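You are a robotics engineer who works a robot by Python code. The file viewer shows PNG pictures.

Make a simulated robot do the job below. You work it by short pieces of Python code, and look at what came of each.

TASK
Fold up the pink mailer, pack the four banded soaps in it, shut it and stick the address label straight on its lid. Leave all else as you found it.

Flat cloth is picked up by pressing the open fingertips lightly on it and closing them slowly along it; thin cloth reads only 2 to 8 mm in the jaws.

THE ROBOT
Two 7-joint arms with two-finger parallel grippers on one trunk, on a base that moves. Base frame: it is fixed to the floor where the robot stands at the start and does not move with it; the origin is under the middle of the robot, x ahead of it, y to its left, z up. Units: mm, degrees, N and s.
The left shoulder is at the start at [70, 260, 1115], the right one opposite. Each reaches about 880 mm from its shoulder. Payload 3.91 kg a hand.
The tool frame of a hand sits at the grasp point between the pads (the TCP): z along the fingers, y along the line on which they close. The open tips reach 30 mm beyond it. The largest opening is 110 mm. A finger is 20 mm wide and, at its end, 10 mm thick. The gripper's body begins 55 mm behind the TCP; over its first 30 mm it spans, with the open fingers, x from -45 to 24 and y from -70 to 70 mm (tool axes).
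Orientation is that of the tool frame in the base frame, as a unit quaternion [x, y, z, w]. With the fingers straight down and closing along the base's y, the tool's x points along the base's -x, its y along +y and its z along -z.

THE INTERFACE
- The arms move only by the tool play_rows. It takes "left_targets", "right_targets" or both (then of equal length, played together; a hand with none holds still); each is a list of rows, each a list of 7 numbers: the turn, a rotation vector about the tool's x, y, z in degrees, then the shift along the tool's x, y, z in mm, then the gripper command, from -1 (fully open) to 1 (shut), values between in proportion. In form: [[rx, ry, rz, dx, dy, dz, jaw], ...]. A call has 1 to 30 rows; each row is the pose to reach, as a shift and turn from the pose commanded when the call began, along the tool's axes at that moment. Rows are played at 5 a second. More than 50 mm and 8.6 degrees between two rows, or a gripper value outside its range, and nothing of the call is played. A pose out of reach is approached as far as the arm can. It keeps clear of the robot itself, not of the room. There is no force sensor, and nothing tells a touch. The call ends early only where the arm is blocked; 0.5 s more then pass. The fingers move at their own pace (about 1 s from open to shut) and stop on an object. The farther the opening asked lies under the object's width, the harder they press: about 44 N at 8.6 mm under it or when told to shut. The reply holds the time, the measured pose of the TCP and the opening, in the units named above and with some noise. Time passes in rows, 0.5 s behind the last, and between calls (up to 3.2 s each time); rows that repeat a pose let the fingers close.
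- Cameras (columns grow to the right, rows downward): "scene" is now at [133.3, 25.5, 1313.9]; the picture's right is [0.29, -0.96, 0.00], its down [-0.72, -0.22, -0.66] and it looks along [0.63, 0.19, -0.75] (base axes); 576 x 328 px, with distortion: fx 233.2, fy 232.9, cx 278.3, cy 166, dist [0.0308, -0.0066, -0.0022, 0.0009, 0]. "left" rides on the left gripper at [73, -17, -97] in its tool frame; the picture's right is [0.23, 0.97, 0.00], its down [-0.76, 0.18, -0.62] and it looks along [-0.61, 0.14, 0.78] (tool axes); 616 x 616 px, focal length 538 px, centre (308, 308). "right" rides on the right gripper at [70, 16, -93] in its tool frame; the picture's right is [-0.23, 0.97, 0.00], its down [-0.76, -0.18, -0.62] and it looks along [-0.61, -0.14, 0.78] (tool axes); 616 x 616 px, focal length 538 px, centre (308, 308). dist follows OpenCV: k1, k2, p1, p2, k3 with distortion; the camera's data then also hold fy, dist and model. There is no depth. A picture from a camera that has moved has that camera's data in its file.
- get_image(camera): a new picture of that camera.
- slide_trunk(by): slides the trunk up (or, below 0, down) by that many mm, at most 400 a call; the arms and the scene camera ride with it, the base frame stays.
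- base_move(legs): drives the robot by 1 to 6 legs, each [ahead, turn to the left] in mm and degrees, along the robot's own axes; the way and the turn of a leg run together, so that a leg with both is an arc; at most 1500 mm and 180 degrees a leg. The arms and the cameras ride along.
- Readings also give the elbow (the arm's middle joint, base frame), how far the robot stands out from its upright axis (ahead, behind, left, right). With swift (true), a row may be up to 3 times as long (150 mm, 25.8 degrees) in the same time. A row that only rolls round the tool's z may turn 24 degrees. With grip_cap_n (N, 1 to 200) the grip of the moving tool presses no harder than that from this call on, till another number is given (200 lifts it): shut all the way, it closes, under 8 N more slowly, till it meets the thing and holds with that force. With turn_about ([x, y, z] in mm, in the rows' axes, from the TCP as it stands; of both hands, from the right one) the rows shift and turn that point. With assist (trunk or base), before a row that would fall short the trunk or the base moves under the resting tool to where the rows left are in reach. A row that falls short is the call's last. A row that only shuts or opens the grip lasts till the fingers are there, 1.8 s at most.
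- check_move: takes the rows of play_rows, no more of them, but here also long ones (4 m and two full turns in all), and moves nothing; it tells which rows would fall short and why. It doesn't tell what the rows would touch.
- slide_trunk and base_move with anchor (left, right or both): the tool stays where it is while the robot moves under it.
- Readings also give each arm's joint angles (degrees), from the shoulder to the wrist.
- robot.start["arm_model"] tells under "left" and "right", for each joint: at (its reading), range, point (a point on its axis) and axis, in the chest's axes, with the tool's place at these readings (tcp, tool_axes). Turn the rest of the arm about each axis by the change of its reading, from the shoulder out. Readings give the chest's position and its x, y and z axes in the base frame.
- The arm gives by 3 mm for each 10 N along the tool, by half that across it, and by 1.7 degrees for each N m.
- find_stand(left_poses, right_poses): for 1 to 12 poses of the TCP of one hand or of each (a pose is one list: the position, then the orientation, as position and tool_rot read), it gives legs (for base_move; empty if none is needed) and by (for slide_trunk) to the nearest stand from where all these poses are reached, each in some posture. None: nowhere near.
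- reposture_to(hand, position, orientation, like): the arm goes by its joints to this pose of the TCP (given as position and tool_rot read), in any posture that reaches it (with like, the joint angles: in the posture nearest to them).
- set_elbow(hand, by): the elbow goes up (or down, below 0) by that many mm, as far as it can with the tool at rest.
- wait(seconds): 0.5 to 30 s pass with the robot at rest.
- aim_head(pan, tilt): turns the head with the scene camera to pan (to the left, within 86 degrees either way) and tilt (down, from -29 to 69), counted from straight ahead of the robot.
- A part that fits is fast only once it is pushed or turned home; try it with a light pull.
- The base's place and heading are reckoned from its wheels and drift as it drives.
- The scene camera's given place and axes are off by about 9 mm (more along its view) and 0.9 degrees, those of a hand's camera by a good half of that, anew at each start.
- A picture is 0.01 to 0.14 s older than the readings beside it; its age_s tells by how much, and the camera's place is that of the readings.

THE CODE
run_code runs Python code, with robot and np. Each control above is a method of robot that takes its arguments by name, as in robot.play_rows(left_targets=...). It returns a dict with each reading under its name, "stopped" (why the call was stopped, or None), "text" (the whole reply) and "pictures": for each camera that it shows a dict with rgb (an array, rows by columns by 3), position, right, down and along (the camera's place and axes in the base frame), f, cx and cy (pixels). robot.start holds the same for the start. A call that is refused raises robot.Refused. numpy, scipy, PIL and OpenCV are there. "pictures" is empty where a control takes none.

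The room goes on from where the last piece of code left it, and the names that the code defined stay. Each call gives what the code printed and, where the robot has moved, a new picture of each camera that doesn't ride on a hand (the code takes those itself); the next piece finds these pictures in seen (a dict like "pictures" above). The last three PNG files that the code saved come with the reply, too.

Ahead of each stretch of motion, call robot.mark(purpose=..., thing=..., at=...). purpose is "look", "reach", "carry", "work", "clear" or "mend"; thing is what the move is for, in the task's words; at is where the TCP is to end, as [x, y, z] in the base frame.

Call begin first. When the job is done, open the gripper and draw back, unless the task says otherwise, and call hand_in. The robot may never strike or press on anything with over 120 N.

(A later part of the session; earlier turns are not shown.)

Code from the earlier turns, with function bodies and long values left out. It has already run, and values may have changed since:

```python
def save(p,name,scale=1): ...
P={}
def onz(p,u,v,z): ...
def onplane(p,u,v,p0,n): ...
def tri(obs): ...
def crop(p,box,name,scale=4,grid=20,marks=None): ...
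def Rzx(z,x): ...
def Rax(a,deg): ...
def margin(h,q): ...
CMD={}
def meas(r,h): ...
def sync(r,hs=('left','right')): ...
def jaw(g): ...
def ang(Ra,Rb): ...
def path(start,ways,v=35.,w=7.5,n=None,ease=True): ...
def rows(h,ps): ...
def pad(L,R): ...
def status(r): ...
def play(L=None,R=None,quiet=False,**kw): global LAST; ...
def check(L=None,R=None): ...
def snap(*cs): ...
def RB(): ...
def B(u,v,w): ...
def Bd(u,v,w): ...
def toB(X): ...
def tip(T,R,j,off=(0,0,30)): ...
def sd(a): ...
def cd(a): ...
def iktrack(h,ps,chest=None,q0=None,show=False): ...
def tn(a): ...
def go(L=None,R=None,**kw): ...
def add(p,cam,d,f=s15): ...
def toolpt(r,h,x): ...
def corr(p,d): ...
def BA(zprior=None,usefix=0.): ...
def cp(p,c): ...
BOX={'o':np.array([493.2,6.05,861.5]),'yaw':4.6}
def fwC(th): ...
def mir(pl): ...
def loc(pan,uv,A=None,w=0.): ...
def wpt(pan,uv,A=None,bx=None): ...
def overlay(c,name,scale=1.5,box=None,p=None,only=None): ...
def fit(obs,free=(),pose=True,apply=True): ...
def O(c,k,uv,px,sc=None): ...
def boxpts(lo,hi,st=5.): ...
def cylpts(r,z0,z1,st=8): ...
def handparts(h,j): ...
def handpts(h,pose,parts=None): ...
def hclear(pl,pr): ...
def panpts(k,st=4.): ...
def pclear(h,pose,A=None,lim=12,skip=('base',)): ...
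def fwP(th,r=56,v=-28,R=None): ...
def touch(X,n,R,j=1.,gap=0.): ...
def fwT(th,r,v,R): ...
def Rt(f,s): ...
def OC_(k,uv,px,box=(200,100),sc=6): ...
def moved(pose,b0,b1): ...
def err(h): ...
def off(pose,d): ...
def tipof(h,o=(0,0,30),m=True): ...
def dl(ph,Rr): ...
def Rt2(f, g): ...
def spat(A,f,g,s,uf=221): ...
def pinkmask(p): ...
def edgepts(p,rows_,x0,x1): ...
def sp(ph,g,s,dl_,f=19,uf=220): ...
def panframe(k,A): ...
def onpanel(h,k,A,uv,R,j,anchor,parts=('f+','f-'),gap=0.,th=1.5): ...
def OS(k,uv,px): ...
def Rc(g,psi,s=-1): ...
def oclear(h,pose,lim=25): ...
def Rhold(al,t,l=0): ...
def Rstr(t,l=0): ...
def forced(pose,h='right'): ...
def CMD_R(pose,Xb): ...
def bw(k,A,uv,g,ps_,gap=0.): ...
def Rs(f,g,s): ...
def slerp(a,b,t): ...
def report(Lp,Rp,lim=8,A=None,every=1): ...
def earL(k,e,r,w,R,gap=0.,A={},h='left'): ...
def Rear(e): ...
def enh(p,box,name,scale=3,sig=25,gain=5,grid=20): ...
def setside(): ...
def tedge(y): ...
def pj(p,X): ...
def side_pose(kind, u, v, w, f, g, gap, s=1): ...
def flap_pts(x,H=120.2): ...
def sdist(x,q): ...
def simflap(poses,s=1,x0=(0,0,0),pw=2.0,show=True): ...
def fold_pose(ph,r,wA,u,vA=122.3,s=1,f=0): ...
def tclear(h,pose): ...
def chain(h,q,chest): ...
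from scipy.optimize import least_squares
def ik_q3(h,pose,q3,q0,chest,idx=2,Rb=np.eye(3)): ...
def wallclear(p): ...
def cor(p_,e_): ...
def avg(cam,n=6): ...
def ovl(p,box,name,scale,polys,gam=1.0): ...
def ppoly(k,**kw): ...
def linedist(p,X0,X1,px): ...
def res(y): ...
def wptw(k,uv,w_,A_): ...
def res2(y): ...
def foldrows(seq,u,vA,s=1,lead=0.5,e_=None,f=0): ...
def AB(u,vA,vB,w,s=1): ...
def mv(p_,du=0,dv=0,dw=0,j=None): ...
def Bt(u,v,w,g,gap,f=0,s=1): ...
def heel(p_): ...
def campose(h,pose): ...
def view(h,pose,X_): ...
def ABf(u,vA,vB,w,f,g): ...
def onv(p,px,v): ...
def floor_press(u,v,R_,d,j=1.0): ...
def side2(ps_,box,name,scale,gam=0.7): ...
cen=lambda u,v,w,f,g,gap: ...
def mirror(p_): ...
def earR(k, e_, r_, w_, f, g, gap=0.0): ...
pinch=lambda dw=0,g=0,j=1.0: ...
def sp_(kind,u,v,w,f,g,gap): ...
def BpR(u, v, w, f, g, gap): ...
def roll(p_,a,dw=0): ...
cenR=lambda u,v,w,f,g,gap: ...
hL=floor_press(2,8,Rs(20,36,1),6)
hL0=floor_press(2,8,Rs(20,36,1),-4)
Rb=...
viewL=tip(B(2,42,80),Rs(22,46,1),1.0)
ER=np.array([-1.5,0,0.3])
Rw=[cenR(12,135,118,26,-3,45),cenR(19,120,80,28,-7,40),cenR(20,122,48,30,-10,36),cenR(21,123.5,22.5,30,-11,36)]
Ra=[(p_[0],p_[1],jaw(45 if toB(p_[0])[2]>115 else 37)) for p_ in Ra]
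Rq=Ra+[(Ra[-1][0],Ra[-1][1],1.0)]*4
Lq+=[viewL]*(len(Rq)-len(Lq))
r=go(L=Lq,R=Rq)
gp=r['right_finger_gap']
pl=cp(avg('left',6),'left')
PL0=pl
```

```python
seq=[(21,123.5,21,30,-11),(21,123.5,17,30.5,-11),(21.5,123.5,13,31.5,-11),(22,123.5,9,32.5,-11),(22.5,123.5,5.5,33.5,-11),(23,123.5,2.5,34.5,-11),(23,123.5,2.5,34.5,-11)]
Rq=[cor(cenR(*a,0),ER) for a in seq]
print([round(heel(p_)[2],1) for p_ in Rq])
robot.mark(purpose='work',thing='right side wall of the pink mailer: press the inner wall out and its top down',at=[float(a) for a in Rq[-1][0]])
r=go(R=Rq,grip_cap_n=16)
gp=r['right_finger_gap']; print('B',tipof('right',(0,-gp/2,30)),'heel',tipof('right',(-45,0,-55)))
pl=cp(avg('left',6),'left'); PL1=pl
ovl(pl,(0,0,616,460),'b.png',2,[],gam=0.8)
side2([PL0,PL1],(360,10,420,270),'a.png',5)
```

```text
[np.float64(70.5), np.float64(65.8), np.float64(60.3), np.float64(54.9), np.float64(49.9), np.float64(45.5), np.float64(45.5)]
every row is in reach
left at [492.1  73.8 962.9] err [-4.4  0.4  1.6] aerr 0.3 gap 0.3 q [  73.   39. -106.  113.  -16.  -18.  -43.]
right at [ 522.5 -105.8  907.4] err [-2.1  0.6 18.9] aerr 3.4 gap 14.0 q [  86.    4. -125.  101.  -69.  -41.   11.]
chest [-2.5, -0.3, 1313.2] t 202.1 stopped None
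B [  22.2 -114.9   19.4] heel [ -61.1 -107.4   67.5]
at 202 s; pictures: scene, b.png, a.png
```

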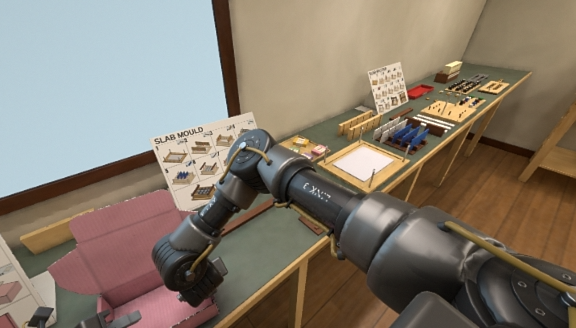

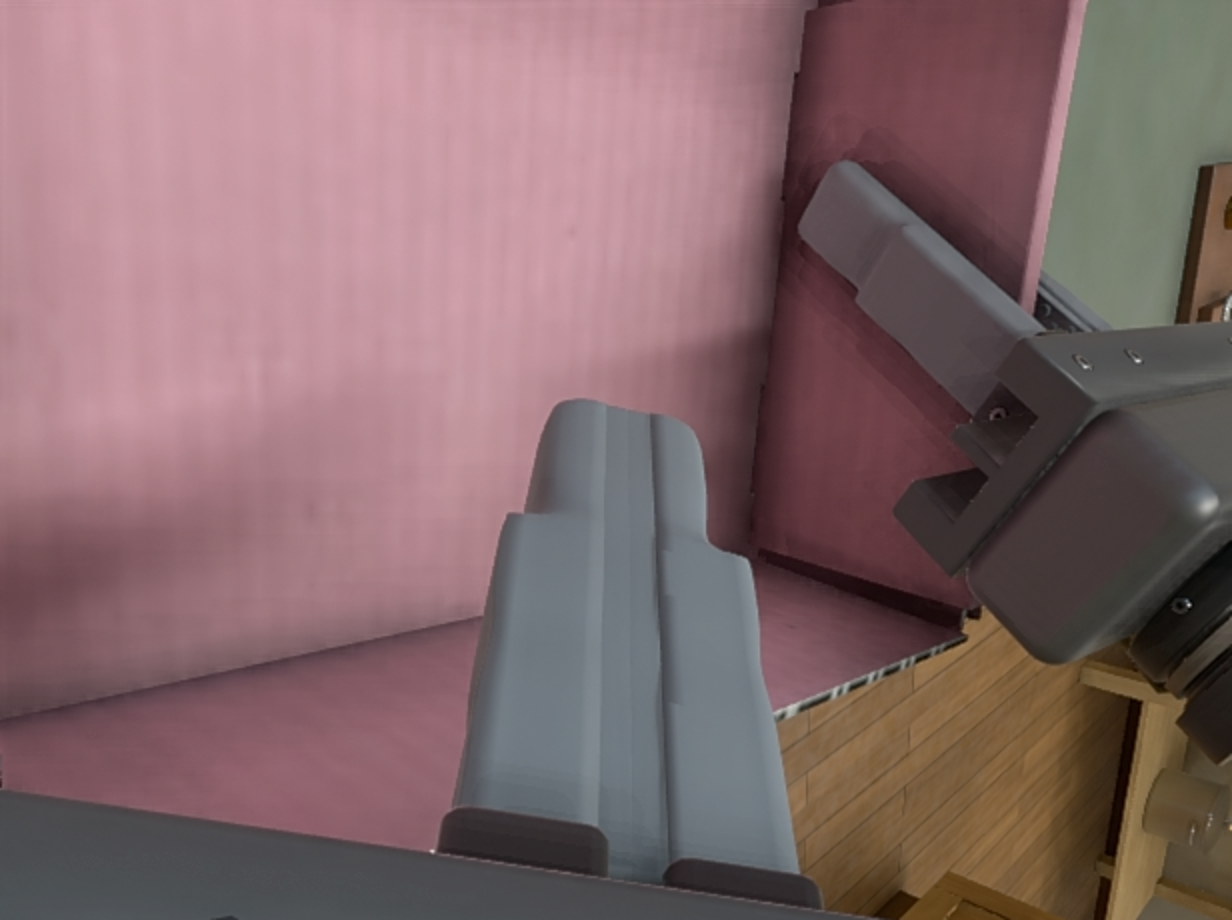

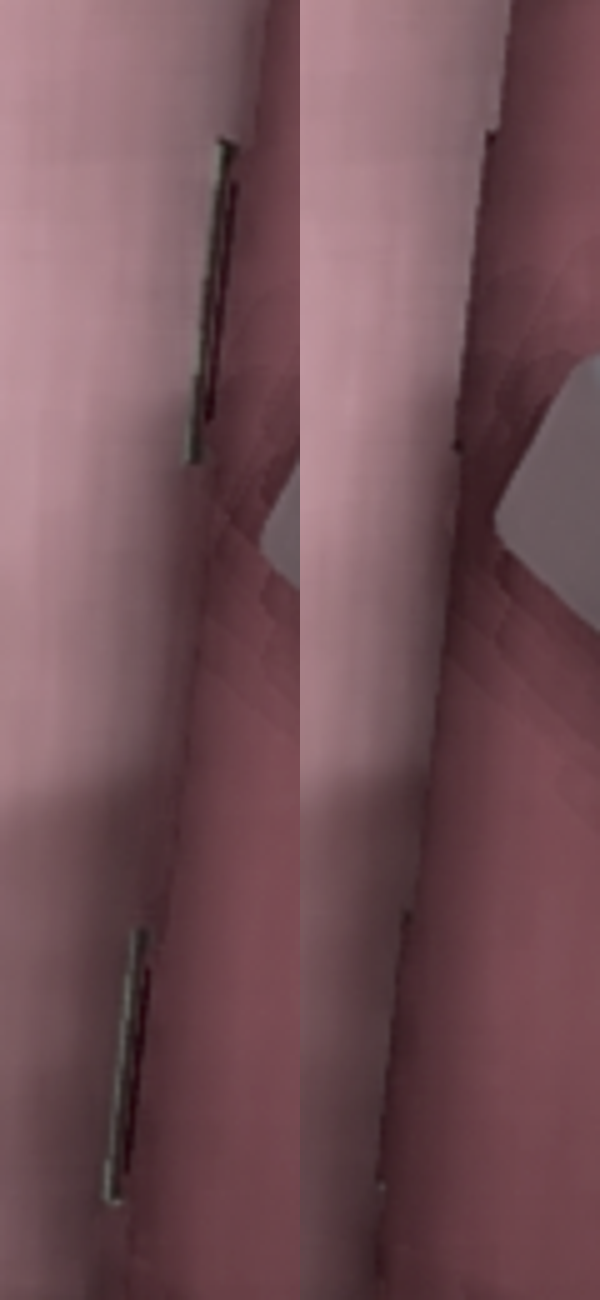

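```python
seq=[(23,123.5,4,34,-11,26),(22.5,123,9,33,-11,40),(22,122,16,31,-11,44),(21,121,24,29,-10,44),(20,120,33,27,-9,44)]
Rq=[cor(cenR(*a),ER) for a in seq]
robot.mark(purpose='work',thing='right side wall of the pink mailer: check that the tabs hold',at=[float(a) for a in Rq[-1][0]])
r=go(R=Rq,grip_cap_n=200)
pl=cp(avg('left',6),'left'); PL2=pl
ovl(pl,(0,0,616,460),'b.png',2,[],gam=0.8)
side2([PL0,PL1,PL2],(360,10,420,270),'a.png',5)
avg('right',2); overlay('right','right.png',1.5)
```

```text
every row is in reach
left at [495.6  73.  962.4] err [-0.9 -0.4  1.1] aerr 0.3 gap 0.3 q [  74.   40. -106.  113.  -16.  -18.  -43.]
right at [ 525.1 -102.5  921.3] err [0.5 1.4 0.2] aerr 0.3 gap 44.4 q [  90.    4. -123.  102.  -69.  -33.    8.]
chest [0.1, 0.8, 1309.7] t 203.7 stopped None
at 204 s; pictures: scene, b.png, a.png, right.png
```

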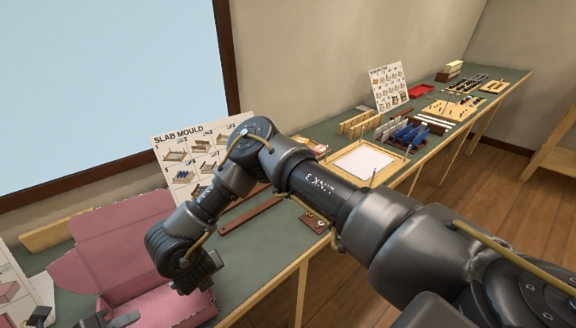

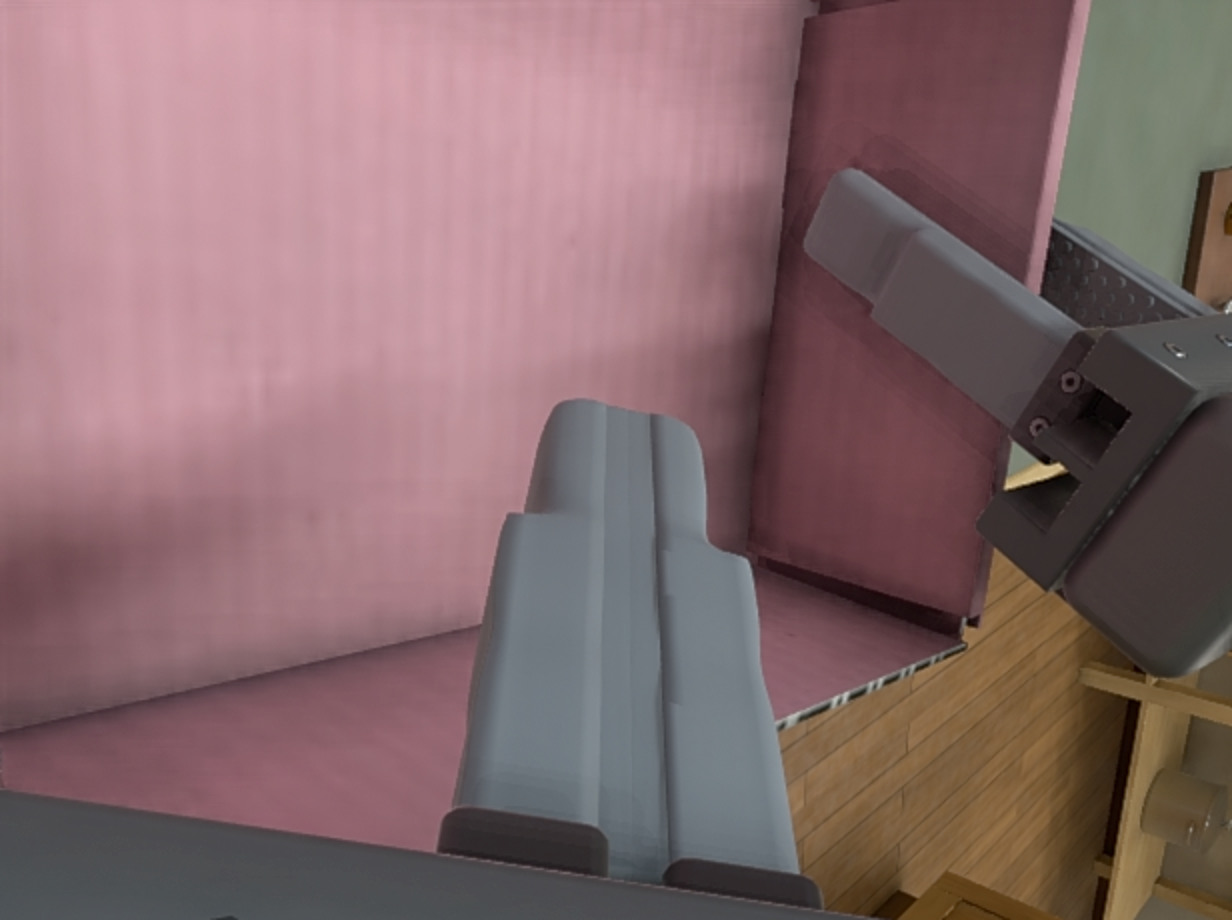

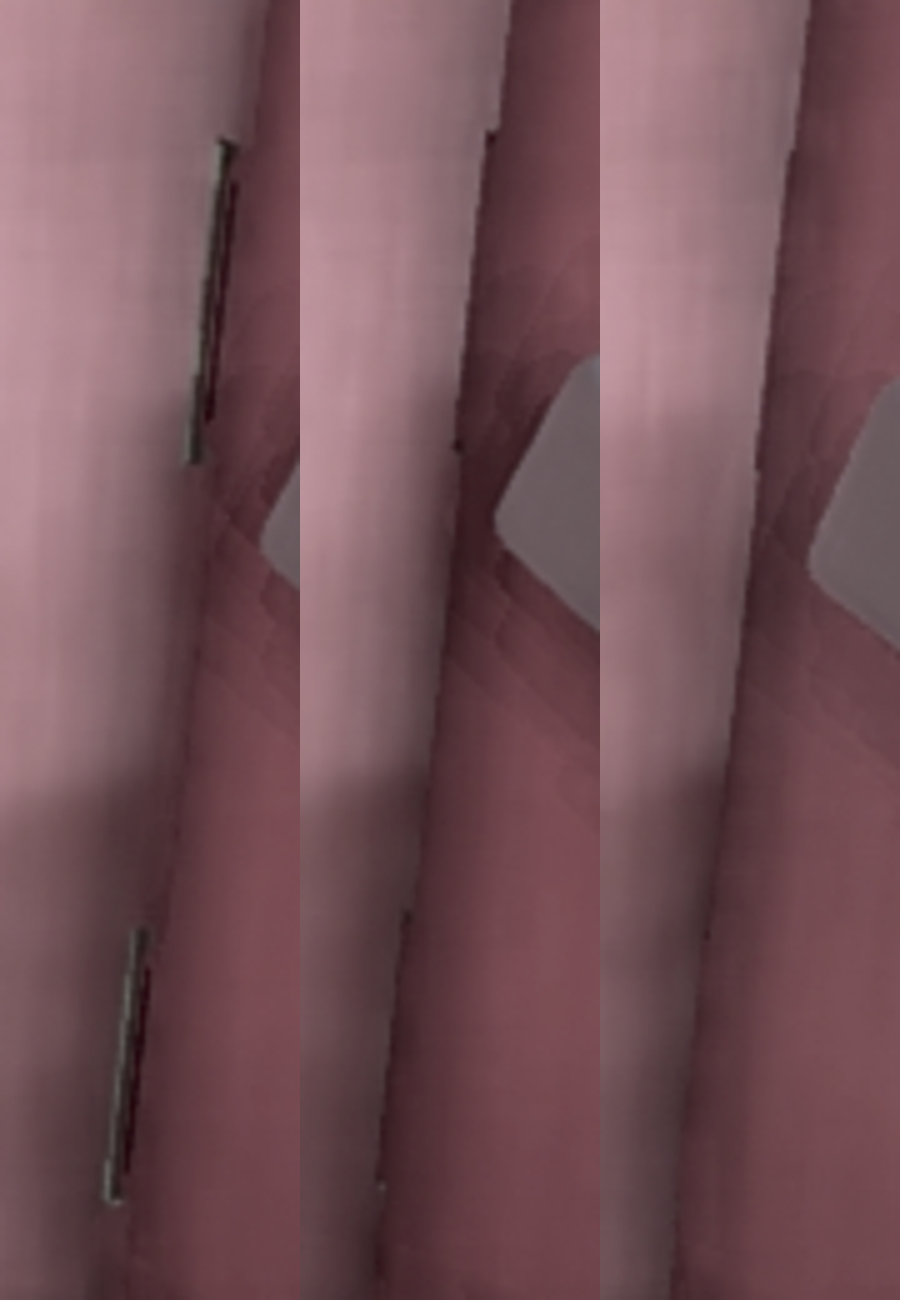

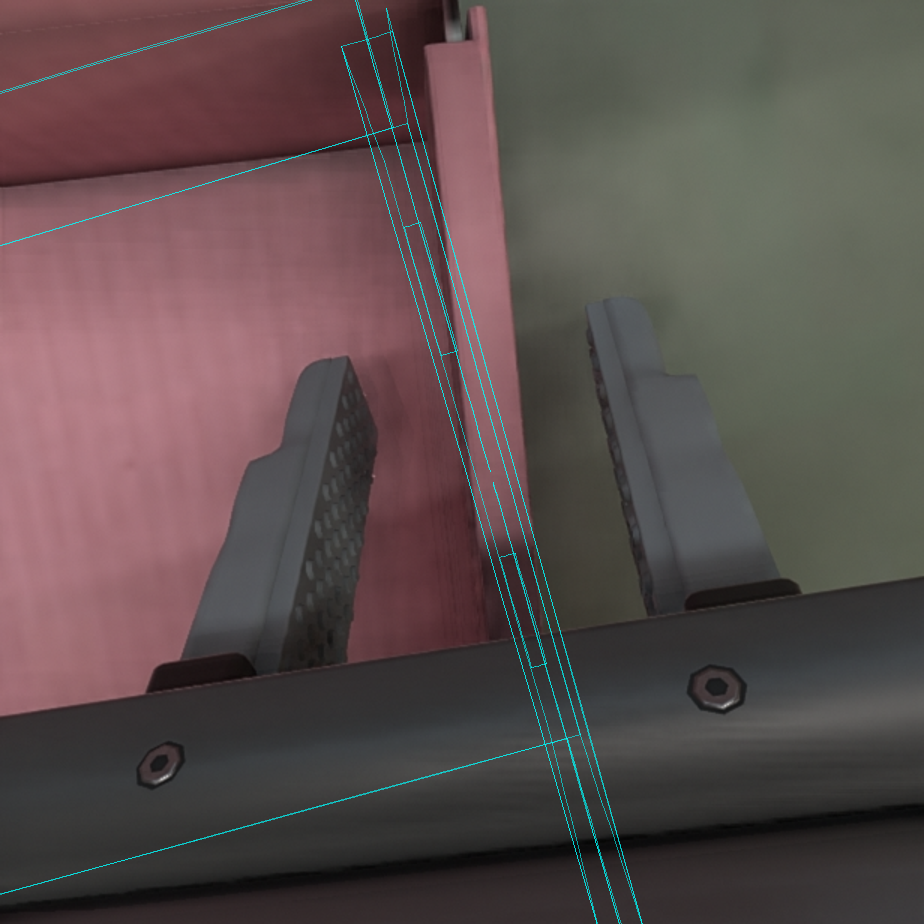

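```python
pr=cp(avg('right',4),'right')
def fitbox(lines,x0=None,apply=True):
    # lines: (pic, (P0 box, P1 box), [px...]) or (pic, Pbox, px) for points
    def f_(y):
        Rm=Rax([0,0,1],y[2]); o_=np.array([y[0],y[1],862.]); out=[]
        for p,G_,px in lines:
            if np.ndim(G_)==1:
                out+=list(np.array(pj(p,o_+Rm@np.array(G_,float)))-px)
            else:
                out+=[linedist(p,o_+Rm@np.array(G_[0],float),o_+Rm@np.array(G_[1],float),q) for q in px]
        return out
    s_=least_squares(f_,x0 if x0 is not None else [BOX['o'][0],BOX['o'][1],BOX['yaw']]); print(np.round(s_.x,1),np.round(s_.fun,1))
    if apply: BOX['o']=np.array([s_.x[0],s_.x[1],862.]); BOX['yaw']=s_.x[2]
    return s_.x
fitbox([(pr,[(75.7,0,0),(75.7,-100,0)],[(3,124.5),(280,94.5)]),(pr,[(60,-122.5,69.5),(0,-122.5,69.5)],[(325,20),(350,300)]),
        (pl,[(-75.7,0,0),(-75.7,-100,0)],[(3,365),(238,312)]),(pl,[(60,-111.6,0),(-60,-111.6,0)],[(402,12),(376,270)])])
ps=cp(avg('scene',4),'scene'); overlay('scene','scene.png',5,box=(0,160,260,328))
print(np.ravel(wpt('dL',(265.5,171.4))),np.ravel(wpt('dR',(265.5,-171.4))))
```

```text
[525.1  12.6  -5.9] [ 3.7  0.6  2.2  0.5 -2.  -3.8 -5.6 -6.9]
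[ 658.4  171.2 1045.2] [ 602.3 -163.2 1052.1]
at 204 s; pictures: scene.png
```

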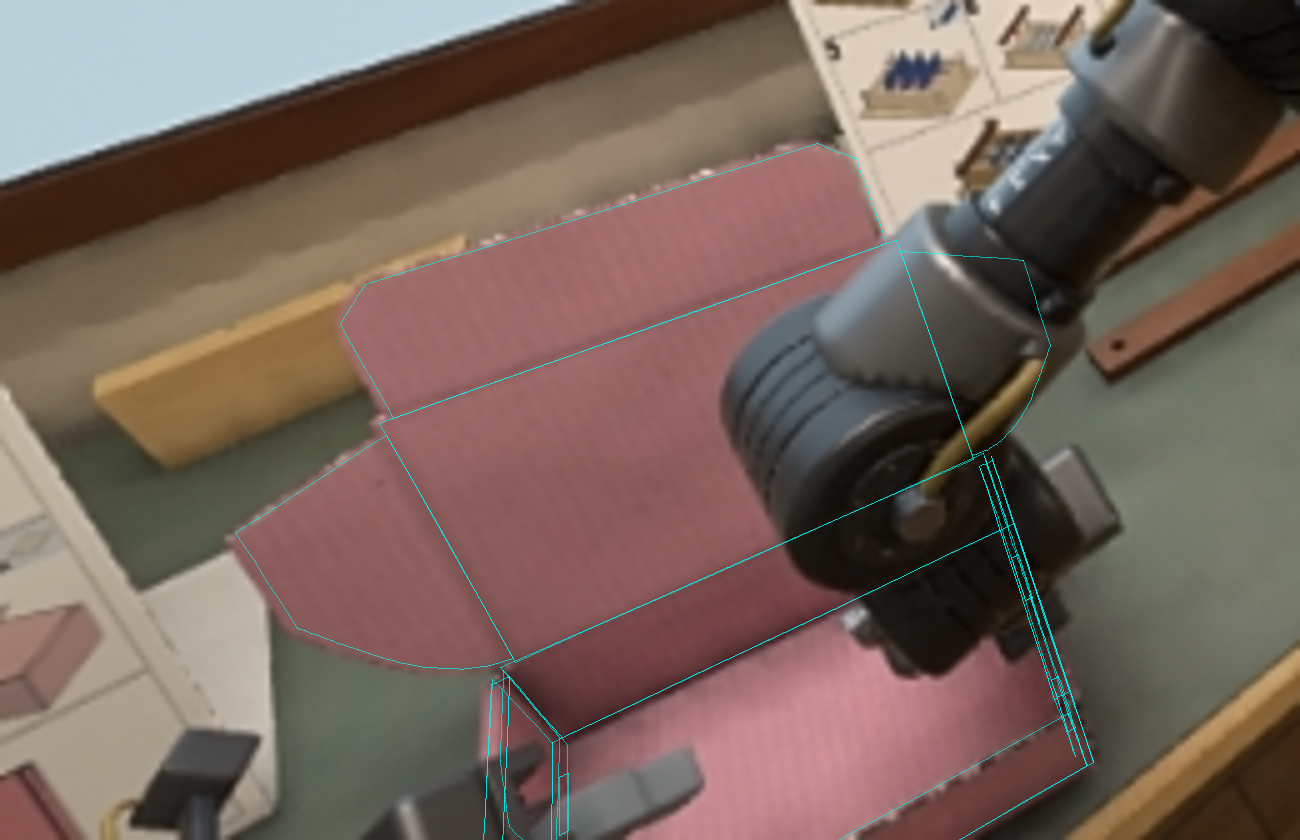

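```python
ER=np.array([-0.5,0.5,0.2])
parkL=(np.array([430.,220,1090]),Rzx([sd(10),0,-cd(10)],[cd(10),0,sd(10)]),jaw(80))
Lq=path(CMD['left'],[(CMD['left'][0]+np.array([-15,25,45]),slerp(CMD['left'][1],parkL[1],0.3),jaw(20)),parkL],v=30,w=7)
pinR=cor(cenR(20,117.5,32,26,0,0),ER)
Ra=path(CMD['right'],[(pinR[0],pinR[1],jaw(24))],v=12,w=5)+[pinR,pinR,pinR]
rel=(toB(pinR[0]),RB().T@pinR[1])
BOX.update(o=np.array([512.,15,862]),yaw=8.0)
pinR2=(B(*rel[0]),RB()@rel[1],1.0)
Rb=path(pinR,[pinR2],n=6)
Rq=Ra+Rb
n_=max(len(Lq),len(Rq)); Lq+=[Lq[-1]]*(n_-len(Lq)); Rq+=[Rq[-1]]*(n_-len(Rq))
print(len(Ra),n_,[round(hclear(a,b)[0]) for a,b in zip(Lq,Rq)])
robot.mark(purpose='mend',thing='pink mailer: turn it back square',at=[float(a) for a in pinR2[0]])
r=go(L=Lq,R=Rq)
print(r['stands out'])
avg('right',3); overlay('right','right.png',1.5)
```

```text
7 13 [76, 83, 94, 107, 123, 137, 155, 174, 196, 207, 212, 214, 215]
every row is in reach
left at [ 429.6  220.6 1091.2] err [-0.4  0.6  1.2] aerr 0.4 gap 80.1 q [ 114.   32. -115.  134.  -70.   -3.    9.]
right at [534.3 -99.2 922.2] err [-1.4  1.6  1.4] aerr 0.1 gap 8.6 q [  89.   13. -121.  104.  -55.  -34.  -11.]
chest [-0.1, 1.5, 1312.8] t 206.5 stopped None
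[577.0, 284.0, 514.0, 387.0]
at 207 s; pictures: scene, right.png
```

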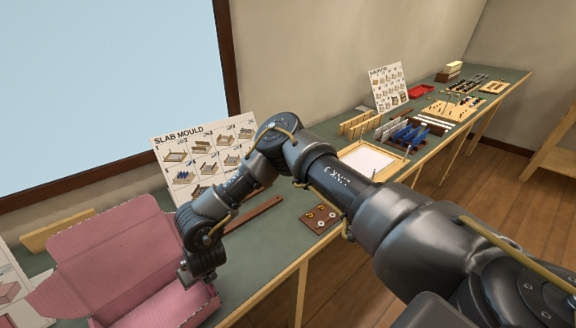

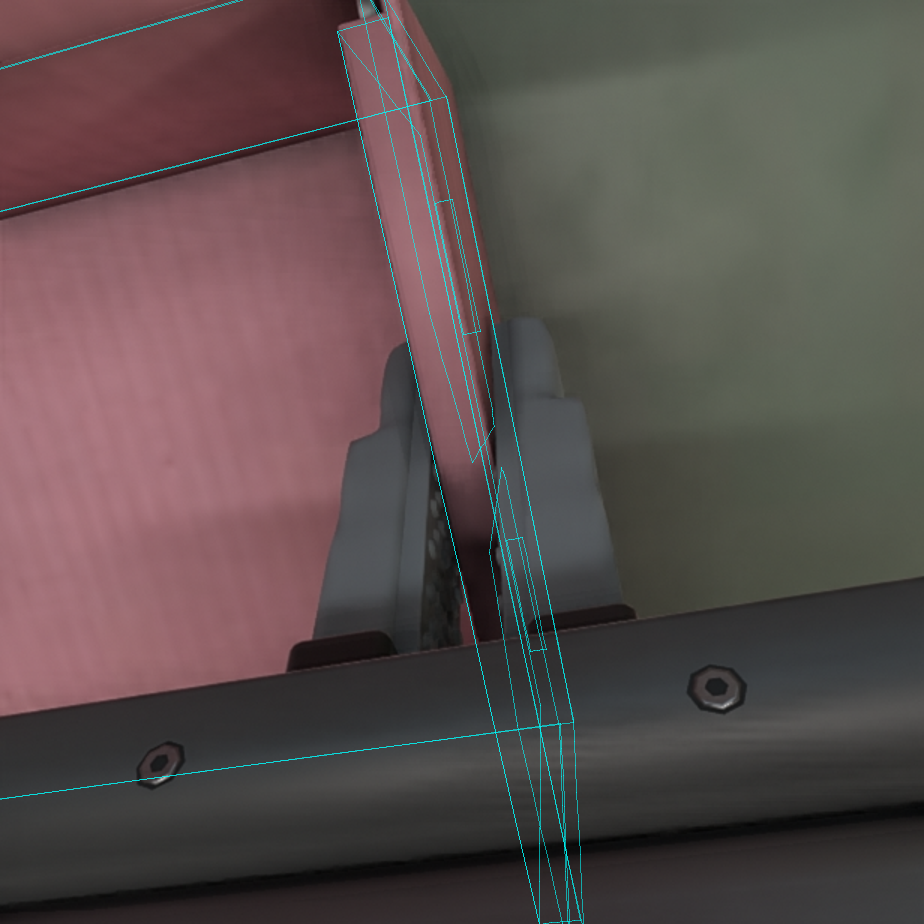

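```python
c0=CMD['right']
parkR=(np.array([480.,-330,1120]),Rzx([sd(20),0,-cd(20)],[cd(20),0,sd(20)]),jaw(30))
o1=(c0[0],c0[1],jaw(30))
Rq=[o1,o1]+path(o1,[cenR(10,118,72,26,0,30),cenR(0,135,118,24,0,30),parkR],v=34,w=7)
robot.mark(purpose='clear',thing='pink mailer',at=[float(a) for a in parkR[0]])
r=go(R=Rq)
snap('left','right'); save(P['left'],'left.png',1.5); save(P['right'],'right.png',1.5)
print(r['stands out'],r['left_elbow'],r['right_elbow'])
```

```text
every row is in reach
left at [ 430.   221.1 1091.5] err [0.  1.1 1.5] aerr 0.4 gap 80.1 q [ 114.   32. -115.  134.  -70.   -2.    9.]
right at [ 478.5 -330.4 1119.6] err [-1.5 -0.4 -0.4] aerr 0.2 gap 29.5 q [ 119.   52. -117.  130.  -71.   -8.  -15.]
chest [-0.1, 0.6, 1312.0] t 210.1 stopped None
[535.0, 284.0, 515.0, 616.0] [381.9, 439.2, 1437.4] [300.5, -540.1, 1427.9]
at 210 s; pictures: scene, left.png, right.png
```

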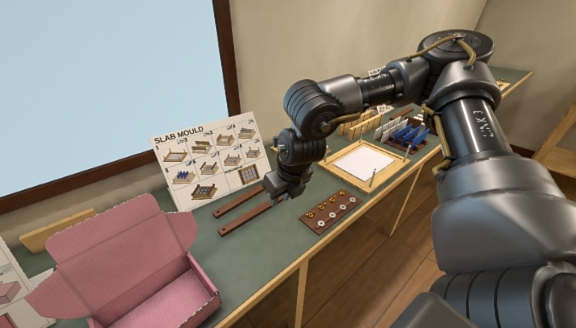

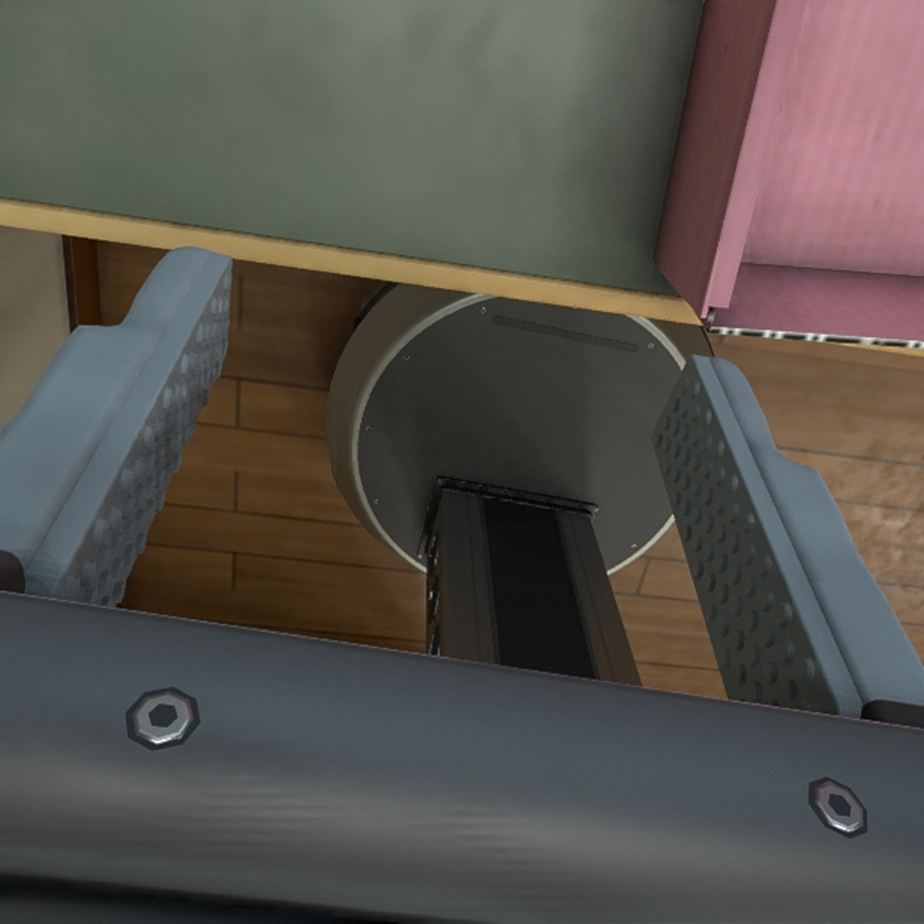

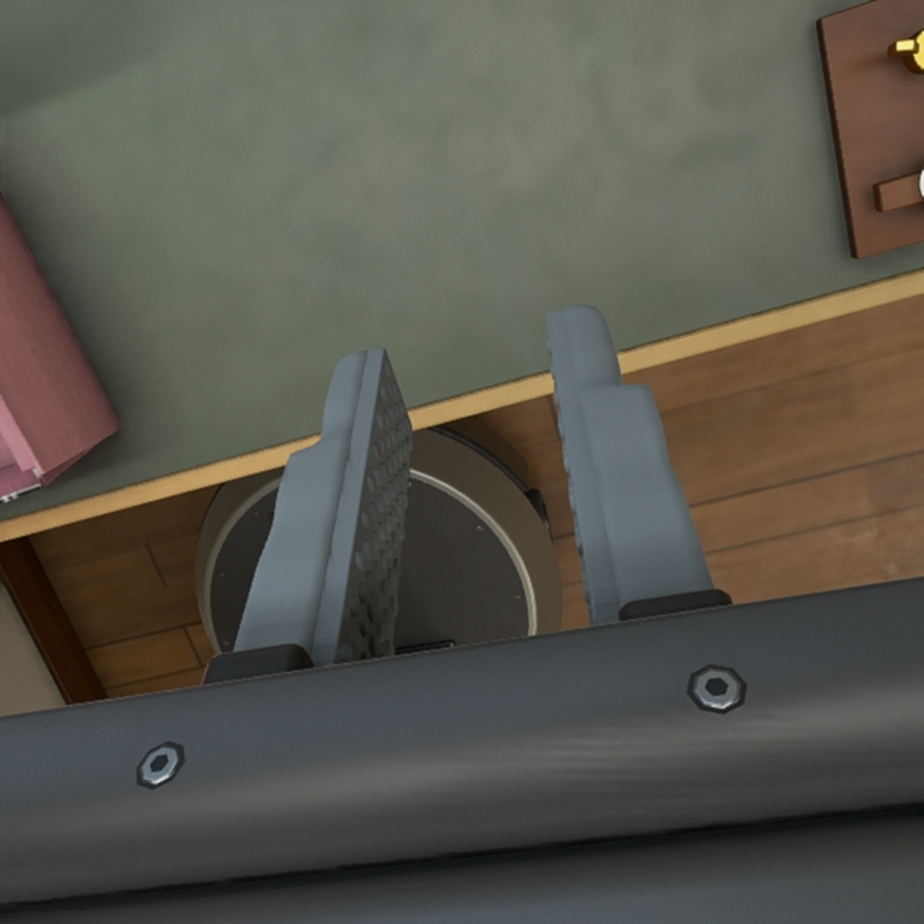

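```python
for px in [(570,352),(558,440),(400,440),(450,455)]: print('floor',onz(PL2,px[0],px[1],0))
pr=cp(P['right'],'right')
for px in [(615,375),(615,185),(490,395),(0,470)]: print('floor R',onz(pr,px[0],px[1],0))
pl=cp(P['left'],'left')
for px in [(295,323),(397,343),(0,385)]: print('column foot',onz(pl,px[0],px[1],280))
ps=cp(avg('scene',4),'scene')
n_=np.array([1,0.0798,0])
for px in [(303,262),(299,325),(419,172),(403,210),(392,232)]: print('leg',onplane(ps,px[0],px[1],np.array([412.,0,0]),n_))
def ikbest(h,pose,base,chz,tries=None):
    Rb=Rax([0,0,1],base[2]); ch_=np.array([base[0],base[1],chz]); rg=np.array(robot.start['arm_model'][h]['range']); best=None
    for q3 in (-135,-115,-95,-75):
        for q7 in (-100,0,100):
            q,c_=ik_q3(h,pose,q3,np.array([90,20,q3,80,-50,0,q7],float),ch_,Rb=Rb)
            q[6]=(q[6]+180)%360-180
            m_=min((q-rg[:,0]).min(),(rg[:,1]-q).min())
            if c_<1 and (best is None or m_>best[0]): best=(round(m_),np.round(q))
    return best
def Rdown(az,f=0): # fingers down, camera toward azimuth az, leaning f toward it
    d=np.array([cd(az),sd(az),0]); return Rzx(d*sd(f)+np.array([0,0,-cd(f)]),d*cd(f)+np.array([0,0,sd(f)]))
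for base in [(332,-792,2)]:
  for chz in (1312,1220):
    print(base,chz)
    for nm,X_,az,f_ in [('yellow',(964,-820,900),-30,0),('yellow15',(964,-820,900),-30,15),('pink',(838,-841,900),-30,0),('purple',(820,-720,900),-30,0),('arc',(735,-500,1020),10,0),('arc2',(620,-270,1020),50,0),('arc3',(540,-200,1020),80,0),('boxR',(520,-40,900),98,0),('boxL',(505,70,900),98,0),('boxL10',(505,70,900),98,10)]:
        print('  ',nm,ikbest('left',(np.array(X_,float),Rdown(az,f_)),base,chz))
```

```text
floor [-1188.8 -3936.3     0. ]
floor [-2043.4 -4076.2     0. ]
floor [ -799.7 -1572.4     0. ]
floor [-1140.8 -2075.5     0. ]
floor R [-187.6 -845.8    0. ]
floor R [ 271.7 -867.6    0. ]
floor R [-189.2 -548.1   -0. ]
floor R [-185.8  844.9    0. ]
column foot [-42.1 109.3 280. ]
column foot [ -46.9 -104.8  280. ]
column foot [-309.8  676.7  280. ]
leg [ 443.8 -399.1  794.3]
leg [ 445.  -414.   252.2]
leg [  518.  -1328.5   713.1]
leg [  519.5 -1347.7   391.8]
leg [  517.  -1315.5   195.4]
(332, -792, 2) 1312
   yellow None
   yellow15 (12, array([ 69., -11., -75.,  36., -66., -29., -88.]))
   pink (8, array([  83.,  -15., -115.,   63.,  -66.,    5.,  -42.]))
   purple (19, array([  85.,    4., -115.,   88.,  -65.,   -4.,  -38.]))
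   arc (13, array([ 102.,   42., -115.,  128.,  -71.,   -3.,    1.]))
   arc2 (1, array([ 128.,   88., -135.,  128.,  -83.,   -4.,   -3.]))
   arc3 (11, array([ 59., 106., -75., 124., -73.,  -2.,   7.]))
   boxR (41, array([ 26.,  96., -75.,  81., -43.,  12.,  -3.]))
   boxL (32, array([  61.,   83., -115.,   39.,  -47.,   36.,  -22.]))
   boxL10 (39, array([ 48.,  89., -95.,  56., -45.,  14., -17.]))
(332, -792, 2) 1220
   yellow None
   yellow15 (14, array([ 85.,  -8., -95.,  51., -70.,  -8., -63.]))
   pink (9, array([  97.,  -14., -115.,   74.,  -66.,   13.,  -33.]))
   purple (19, array([  98.,    5., -115.,   97.,  -65.,    5.,  -31.]))
   arc (12, array([ 130.,   36., -135.,  132.,  -56.,   12.,    4.]))
   arc2 (-15, array([ 149.,   87., -135.,  131.,  -99.,   11.,    0.]))
   arc3 (-20, array([  92.,  104.,  -75.,  127., -104.,   10.,    9.]))
   boxR (23, array([ 44., 104., -75.,  87., -61.,  11.,  -7.]))
   boxL (10, array([ 109.,   88., -135.,   38.,  -74.,   21.,  -42.]))
   boxL10 (22, array([ 46.,  97., -75.,  61., -62.,   9., -24.]))
at 210 s; pictures: none, as the robot has not moved
```

```python
for S_,th in [((405,-540),-6),((410,-550),-12),((395,-530),-12)]:
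    b_=np.array(S_)-(Rax([0,0,1],th)@np.array([70,260,0]))[:2]; base=(b_[0],b_[1],th); print(np.round(base),'leg dist',np.round(np.hypot(b_[0]-460,b_[1]+405)))
    out=[]
    for nm,X_,az,f_ in [('yellow8',(964,-820,900),-30,8),('yellow15',(964,-820,900),-30,15),('pink',(838,-841,900),-30,0),('arc',(745,-510,1000),10,0),('arc2',(630,-280,1000),50,0),('arc3',(540,-210,1000),80,0),('boxL',(505,70,900),98,0),('boxL10',(505,70,900),98,10)]:
        b=ikbest('left',(np.array(X_,float),Rdown(az,f_)),base,1312); out.append((nm,None if b is None else (b[0],int(b[1][3]))))
    print('  ',out)
```

```text
[ 308. -791.   -6.] leg dist 415.0
   [('yellow8', (15, 37)), ('yellow15', (22, 53)), ('pink', (18, 69)), ('arc', (12, 127)), ('arc2', (8, 127)), ('arc3', (19, 125)), ('boxL', (42, 44)), ('boxL10', (52, 59))]
[ 287. -790.  -12.] leg dist 422.0
   [('yellow8', (24, 44)), ('yellow15', (30, 57)), ('pink', (20, 73)), ('arc', (12, 128)), ('arc2', (16, 126)), ('arc3', (20, 124)), ('boxL', (29, 31)), ('boxL10', (38, 56))]
[ 272. -770.  -12.] leg dist 410.0
   [('yellow8', (12, 15)), ('yellow15', (25, 47)), ('pink', (19, 64)), ('arc', (12, 125)), ('arc2', (11, 127)), ('arc3', (18, 126)), ('boxL', (32, 51)), ('boxL10', (43, 63))]
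at 210 s; pictures: none, as the robot has not moved
```

```python
robot.mark(purpose='reach',thing='banded soaps',at=[759.,-648.,1091.])
r=robot.base_move(legs=[[0,-80],[600,0],[295,70]]); LAST=r
print(r['text'])
r=robot.aim_head(pan=32,tilt=48); LAST=r; sync(r)
q_=avg('scene',8); save(q_,'scene.png',3)
```

```text
time: 220.1
left_position: [762.6, -669.8, 1092.2]
left_tool_rot: [0.993, -0.088, 0.084, 0.007]
left_finger_gap: 80.1
left_joint angles: [114.2, 32.3, -114.4, 134.3, -69.7, -2.5, 8.8]
left_elbow: [752.5, -443.2, 1437.1]
right_position: [714.9, -1221.9, 1120.2]
right_tool_rot: [0.981, -0.086, 0.172, 0.014]
right_finger_gap: 29.5
right_joint angles: [118.9, 51.9, -116.9, 129.8, -71.0, -8.2, -14.7]
right_elbow: [502.7, -1396.6, 1424.2]
trunk travel left (down, up): [-823.0, 117.0]
robot x, y, heading: [299.9, -811.6, -10.0]
stands out: [534.0, 284.0, 513.0, 618.0]
chest position: [301.1, -813.5, 1312.4]
chest axes: [[0.9849, -0.1731, 0.0006], [0.1731, 0.9849, 0.0008], [-0.0007, -0.0007, 1.0]]
head pan, tilt: [-36.0, 36.0]
at 222 s; pictures: scene, scene.png
```

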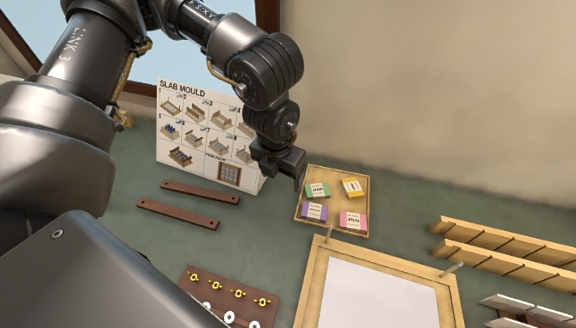

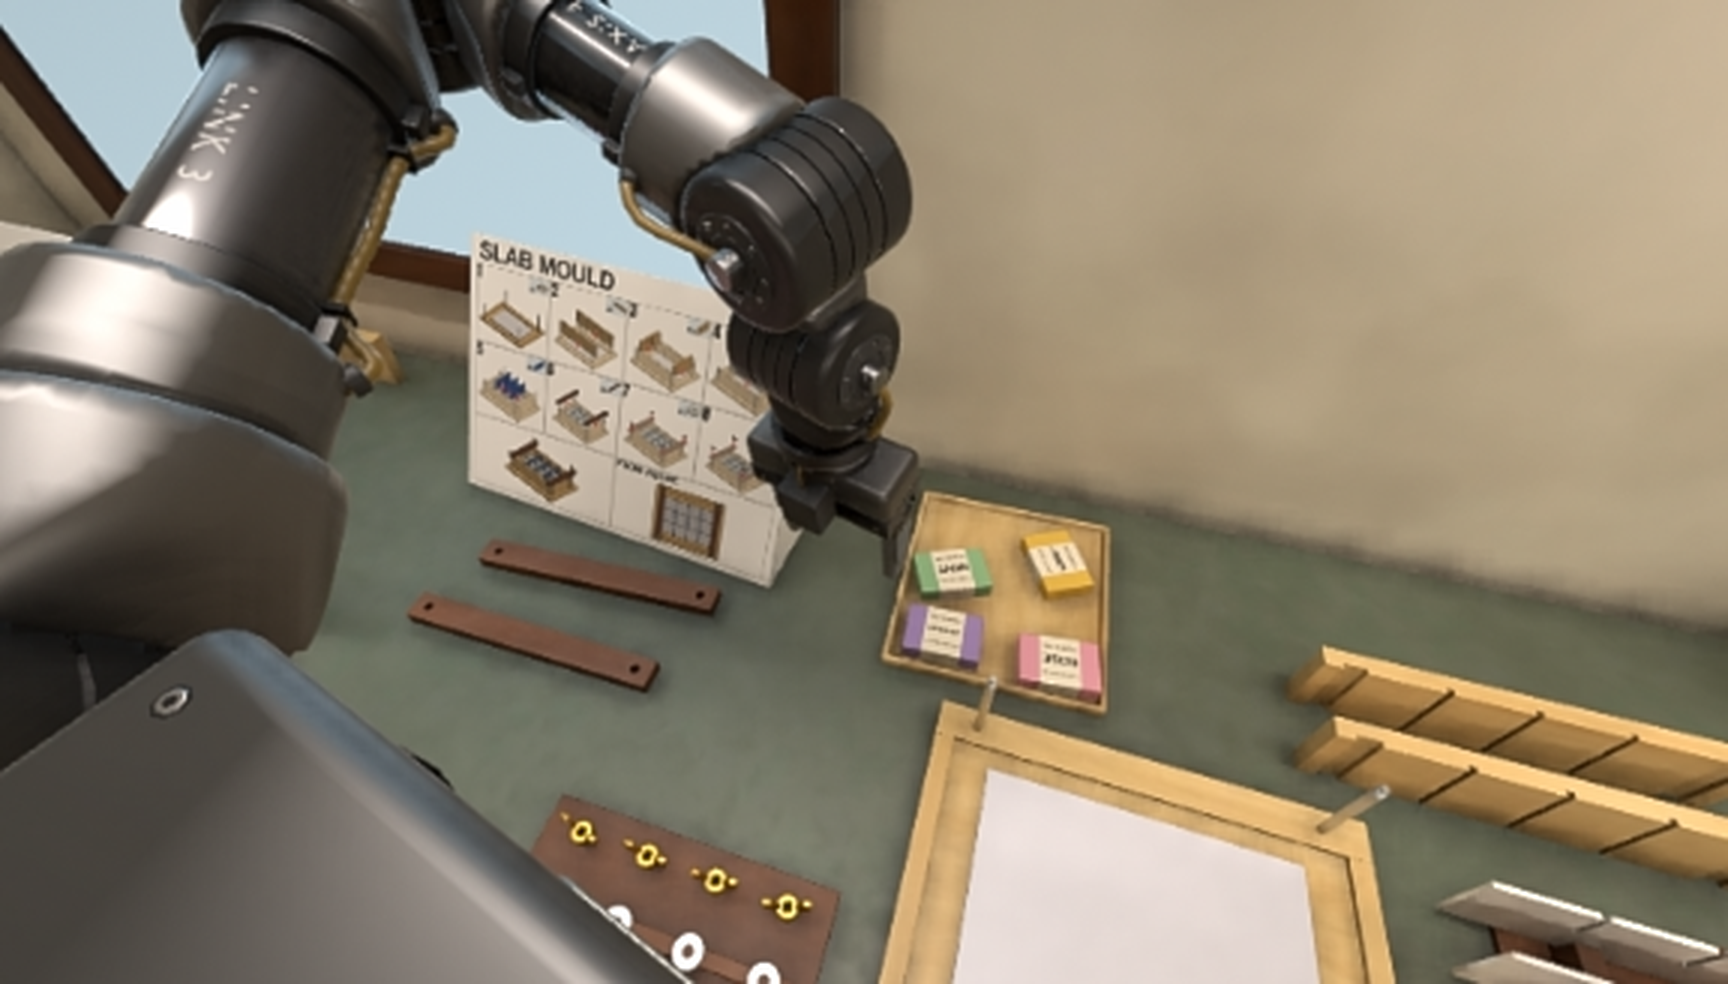

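```python
ps=cp(P['scene'],'scene')
crop(P['scene'],(285,155,385,250),'a.png',12,10)
for nm,px,z in [('bar1 end',(138,200),875),('bar2 end',(162,182),875),('slab left',(156.5,160.5),860),('slab right',(256.5,195.5),860),('wing corner',(187.5,265),875),('rod1 foot',(327,241.5),880),('rod2 foot',(440.5,276),880),('mould corner',(314.5,234),878)]:
    print(nm,onz(ps,px[0],px[1],z))
print(onplane(ps,331,227,np.array([735.,0,0]),np.array([1.,0,0])))
snap('left'); save(P['left'],'left.png',1.5)
```

```text
bar1 end [ 659.8 -216.8  875. ]
bar2 end [ 747.4 -237.3  875. ]
slab left [ 830.4 -133.3  860. ]
slab right [ 826.8 -557.3  860. ]
wing corner [ 550.1 -490.8  875. ]
rod1 foot [ 748.3 -815.6  880. ]
rod2 foot [  767.7 -1098.4   880. ]
mould corner [ 757.7 -777.   878. ]
[ 735.  -812.8  987. ]
at 222 s; pictures: a.png, left.png
```

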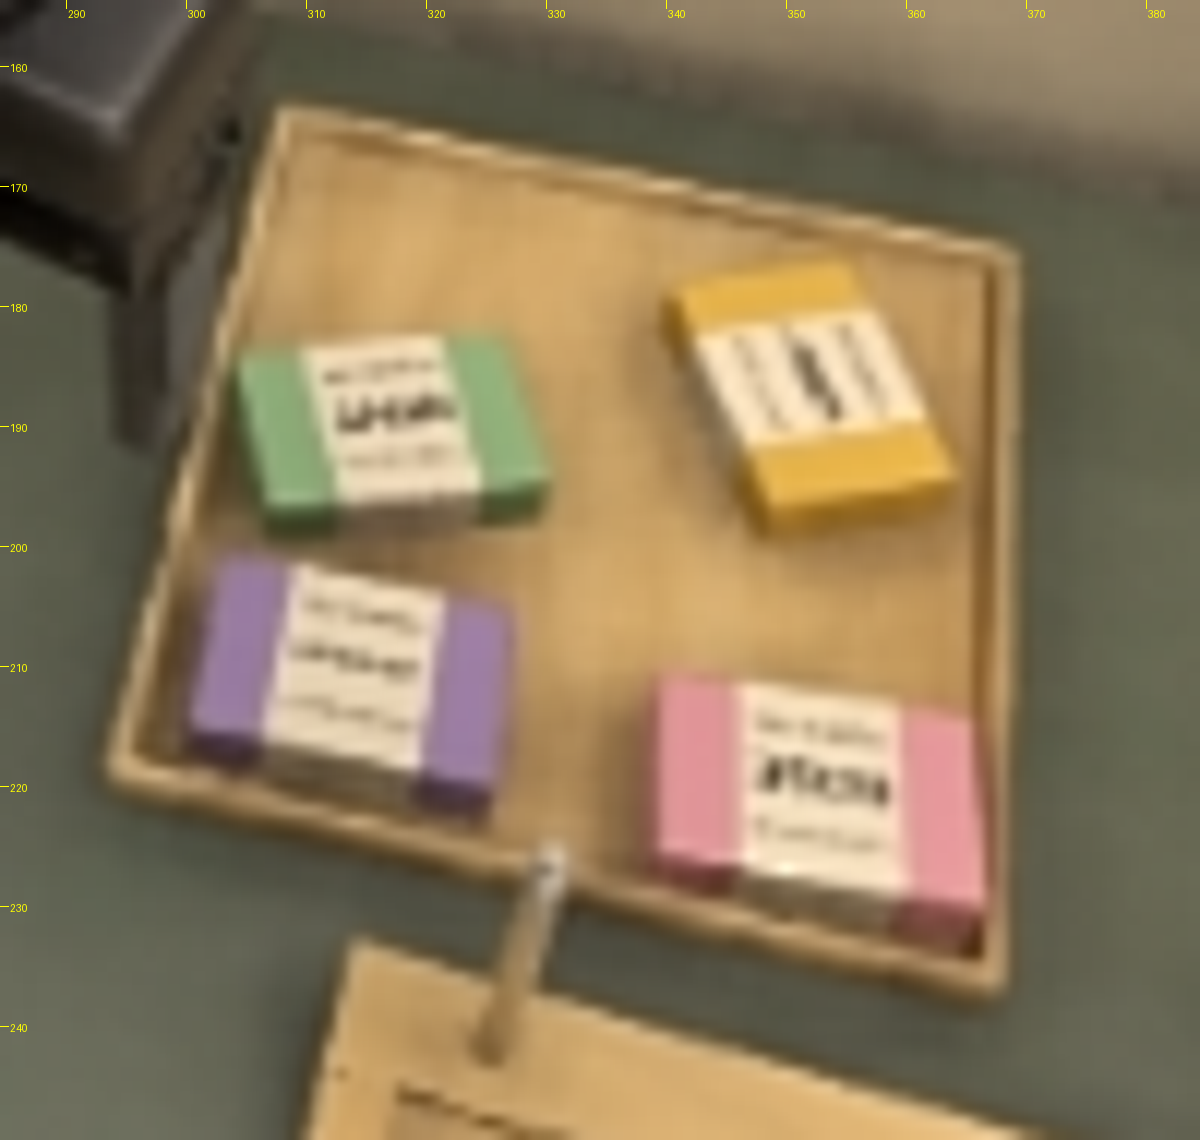

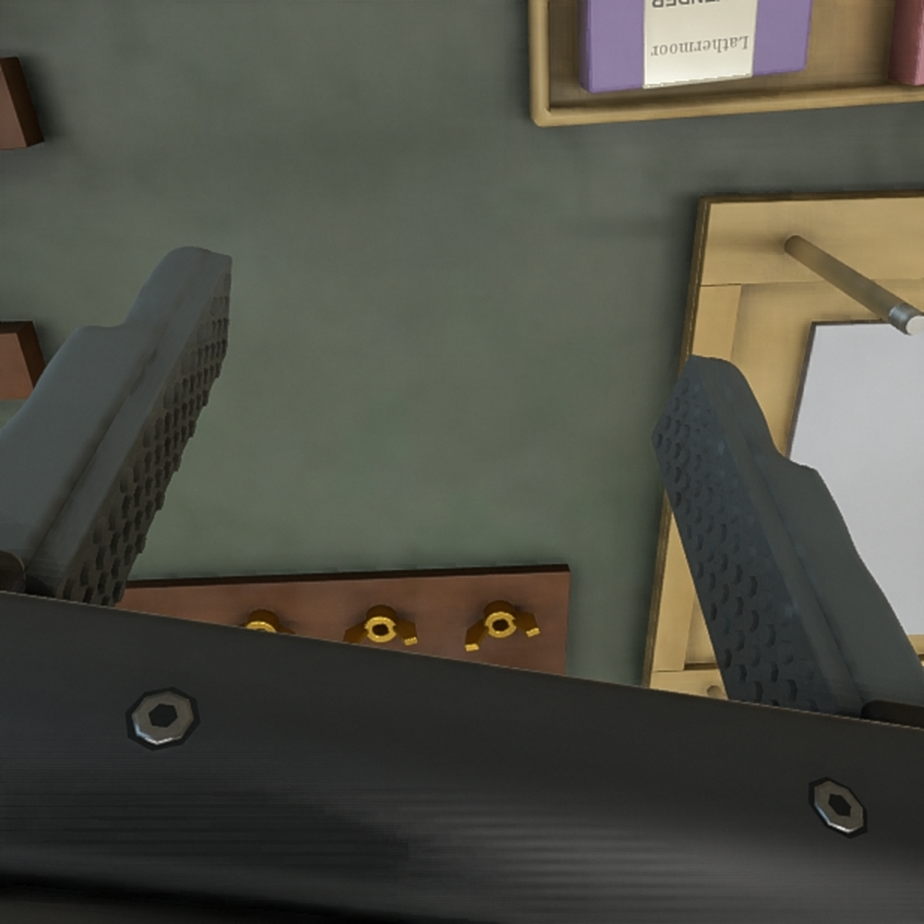

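```python
pl=cp(P['left'],'left')
SC=lambda x,y:(285+x/12-0.5,155+y/12-0.5)
SO={'green':[(238,355),(500,330),(550,478),(265,507)],'yellow':[(668,290),(768,508),(958,476),(845,258)],'purple':[(222,553),(517,603),(503,783),(190,728)],'pink':[(660,675),(978,715),(985,905),(660,862)]}
for a,b in [(SO['purple'][3],(590,92)),(SO['purple'][2],(806,68)),((107,775),(535,126)),((553,862),(914,325)),((490,1055),(792,243))]:
    print(tri([(ps,*SC(*a)),(pl,b[0]/1.5,b[1]/1.5)]))
SOAP={}
for k,c_ in SO.items():
    X_=np.array([onz(ps,*SC(*q),891) for q in c_]); a=(X_[1]-X_[0]+X_[2]-X_[3])/2; b=(X_[3]-X_[0]+X_[2]-X_[1])/2
    SOAP[k]=dict(c=X_.mean(0),az=np.degrees(np.arctan2(a[1],a[0])))
    print(k,X_.mean(0),'len',round(np.linalg.norm(a),1),'wid',round(np.linalg.norm(b),1),'az long',round(SOAP[k]['az'],1),'az short',round(np.degrees(np.arctan2(b[1],b[0])),1)); print(np.round(X_[:,:2]).tolist())
print([np.round(onz(ps,*SC(*q),875)[:2]).tolist() for q in [(280,103),(1020,248),(1005,995),(107,775)]])
for a,b in [((590,92),(806,68))]:
    for z in (885,890,895): print(z,onz(pl,a[0]/1.5,a[1]/1.5,z),onz(pl,b[0]/1.5,b[1]/1.5,z))
```

```text
(array([ 799. , -721. ,  881.4]), [0.7, 0.7])
(array([ 810.9, -797.2,  884.8]), [0.2, 0.2])
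(array([ 785.4, -704. ,  868.5]), [0.6, 0.6])
(array([ 746.2, -811.8,  969.9]), [0.0, 0.0])
(array([ 746.9, -812.3,  874. ]), [0.2, 0.2])
green [ 904.5 -740.8  891. ] len 75.5 wid 50.7 az long -61.2 az short -152.3
[[909.0, -697.0], [945.0, -761.0], [901.0, -786.0], [863.0, -719.0]]
yellow [ 959.3 -843.6  891. ] len 75.8 wid 53.1 az long -147.8 az short -56.1
[[976.0, -802.0], [913.0, -842.0], [942.0, -886.0], [1006.0, -845.0]]
purple [ 826.3 -754.9  891. ] len 76.7 wid 52.9 az long -79.4 az short -170.1
[[845.0, -713.0], [859.0, -788.0], [807.0, -797.0], [793.0, -722.0]]
pink [ 835.4 -868.8  891. ] len 76.2 wid 52.2 az long -76.3 az short -169.1
[[852.0, -826.0], [870.0, -901.0], [819.0, -910.0], [801.0, -837.0]]
[[1019.0, -676.0], [1044.0, -893.0], [807.0, -921.0], [782.0, -704.0]]
885 [ 799.5 -721.   885. ] [ 810.9 -796.9  885. ]
890 [ 799.9 -720.1  890. ] [ 811.  -794.8  890. ]
895 [ 800.2 -719.1  895. ] [ 811.2 -792.6  895. ]
at 222 s; pictures: none, as the robot has not moved
```

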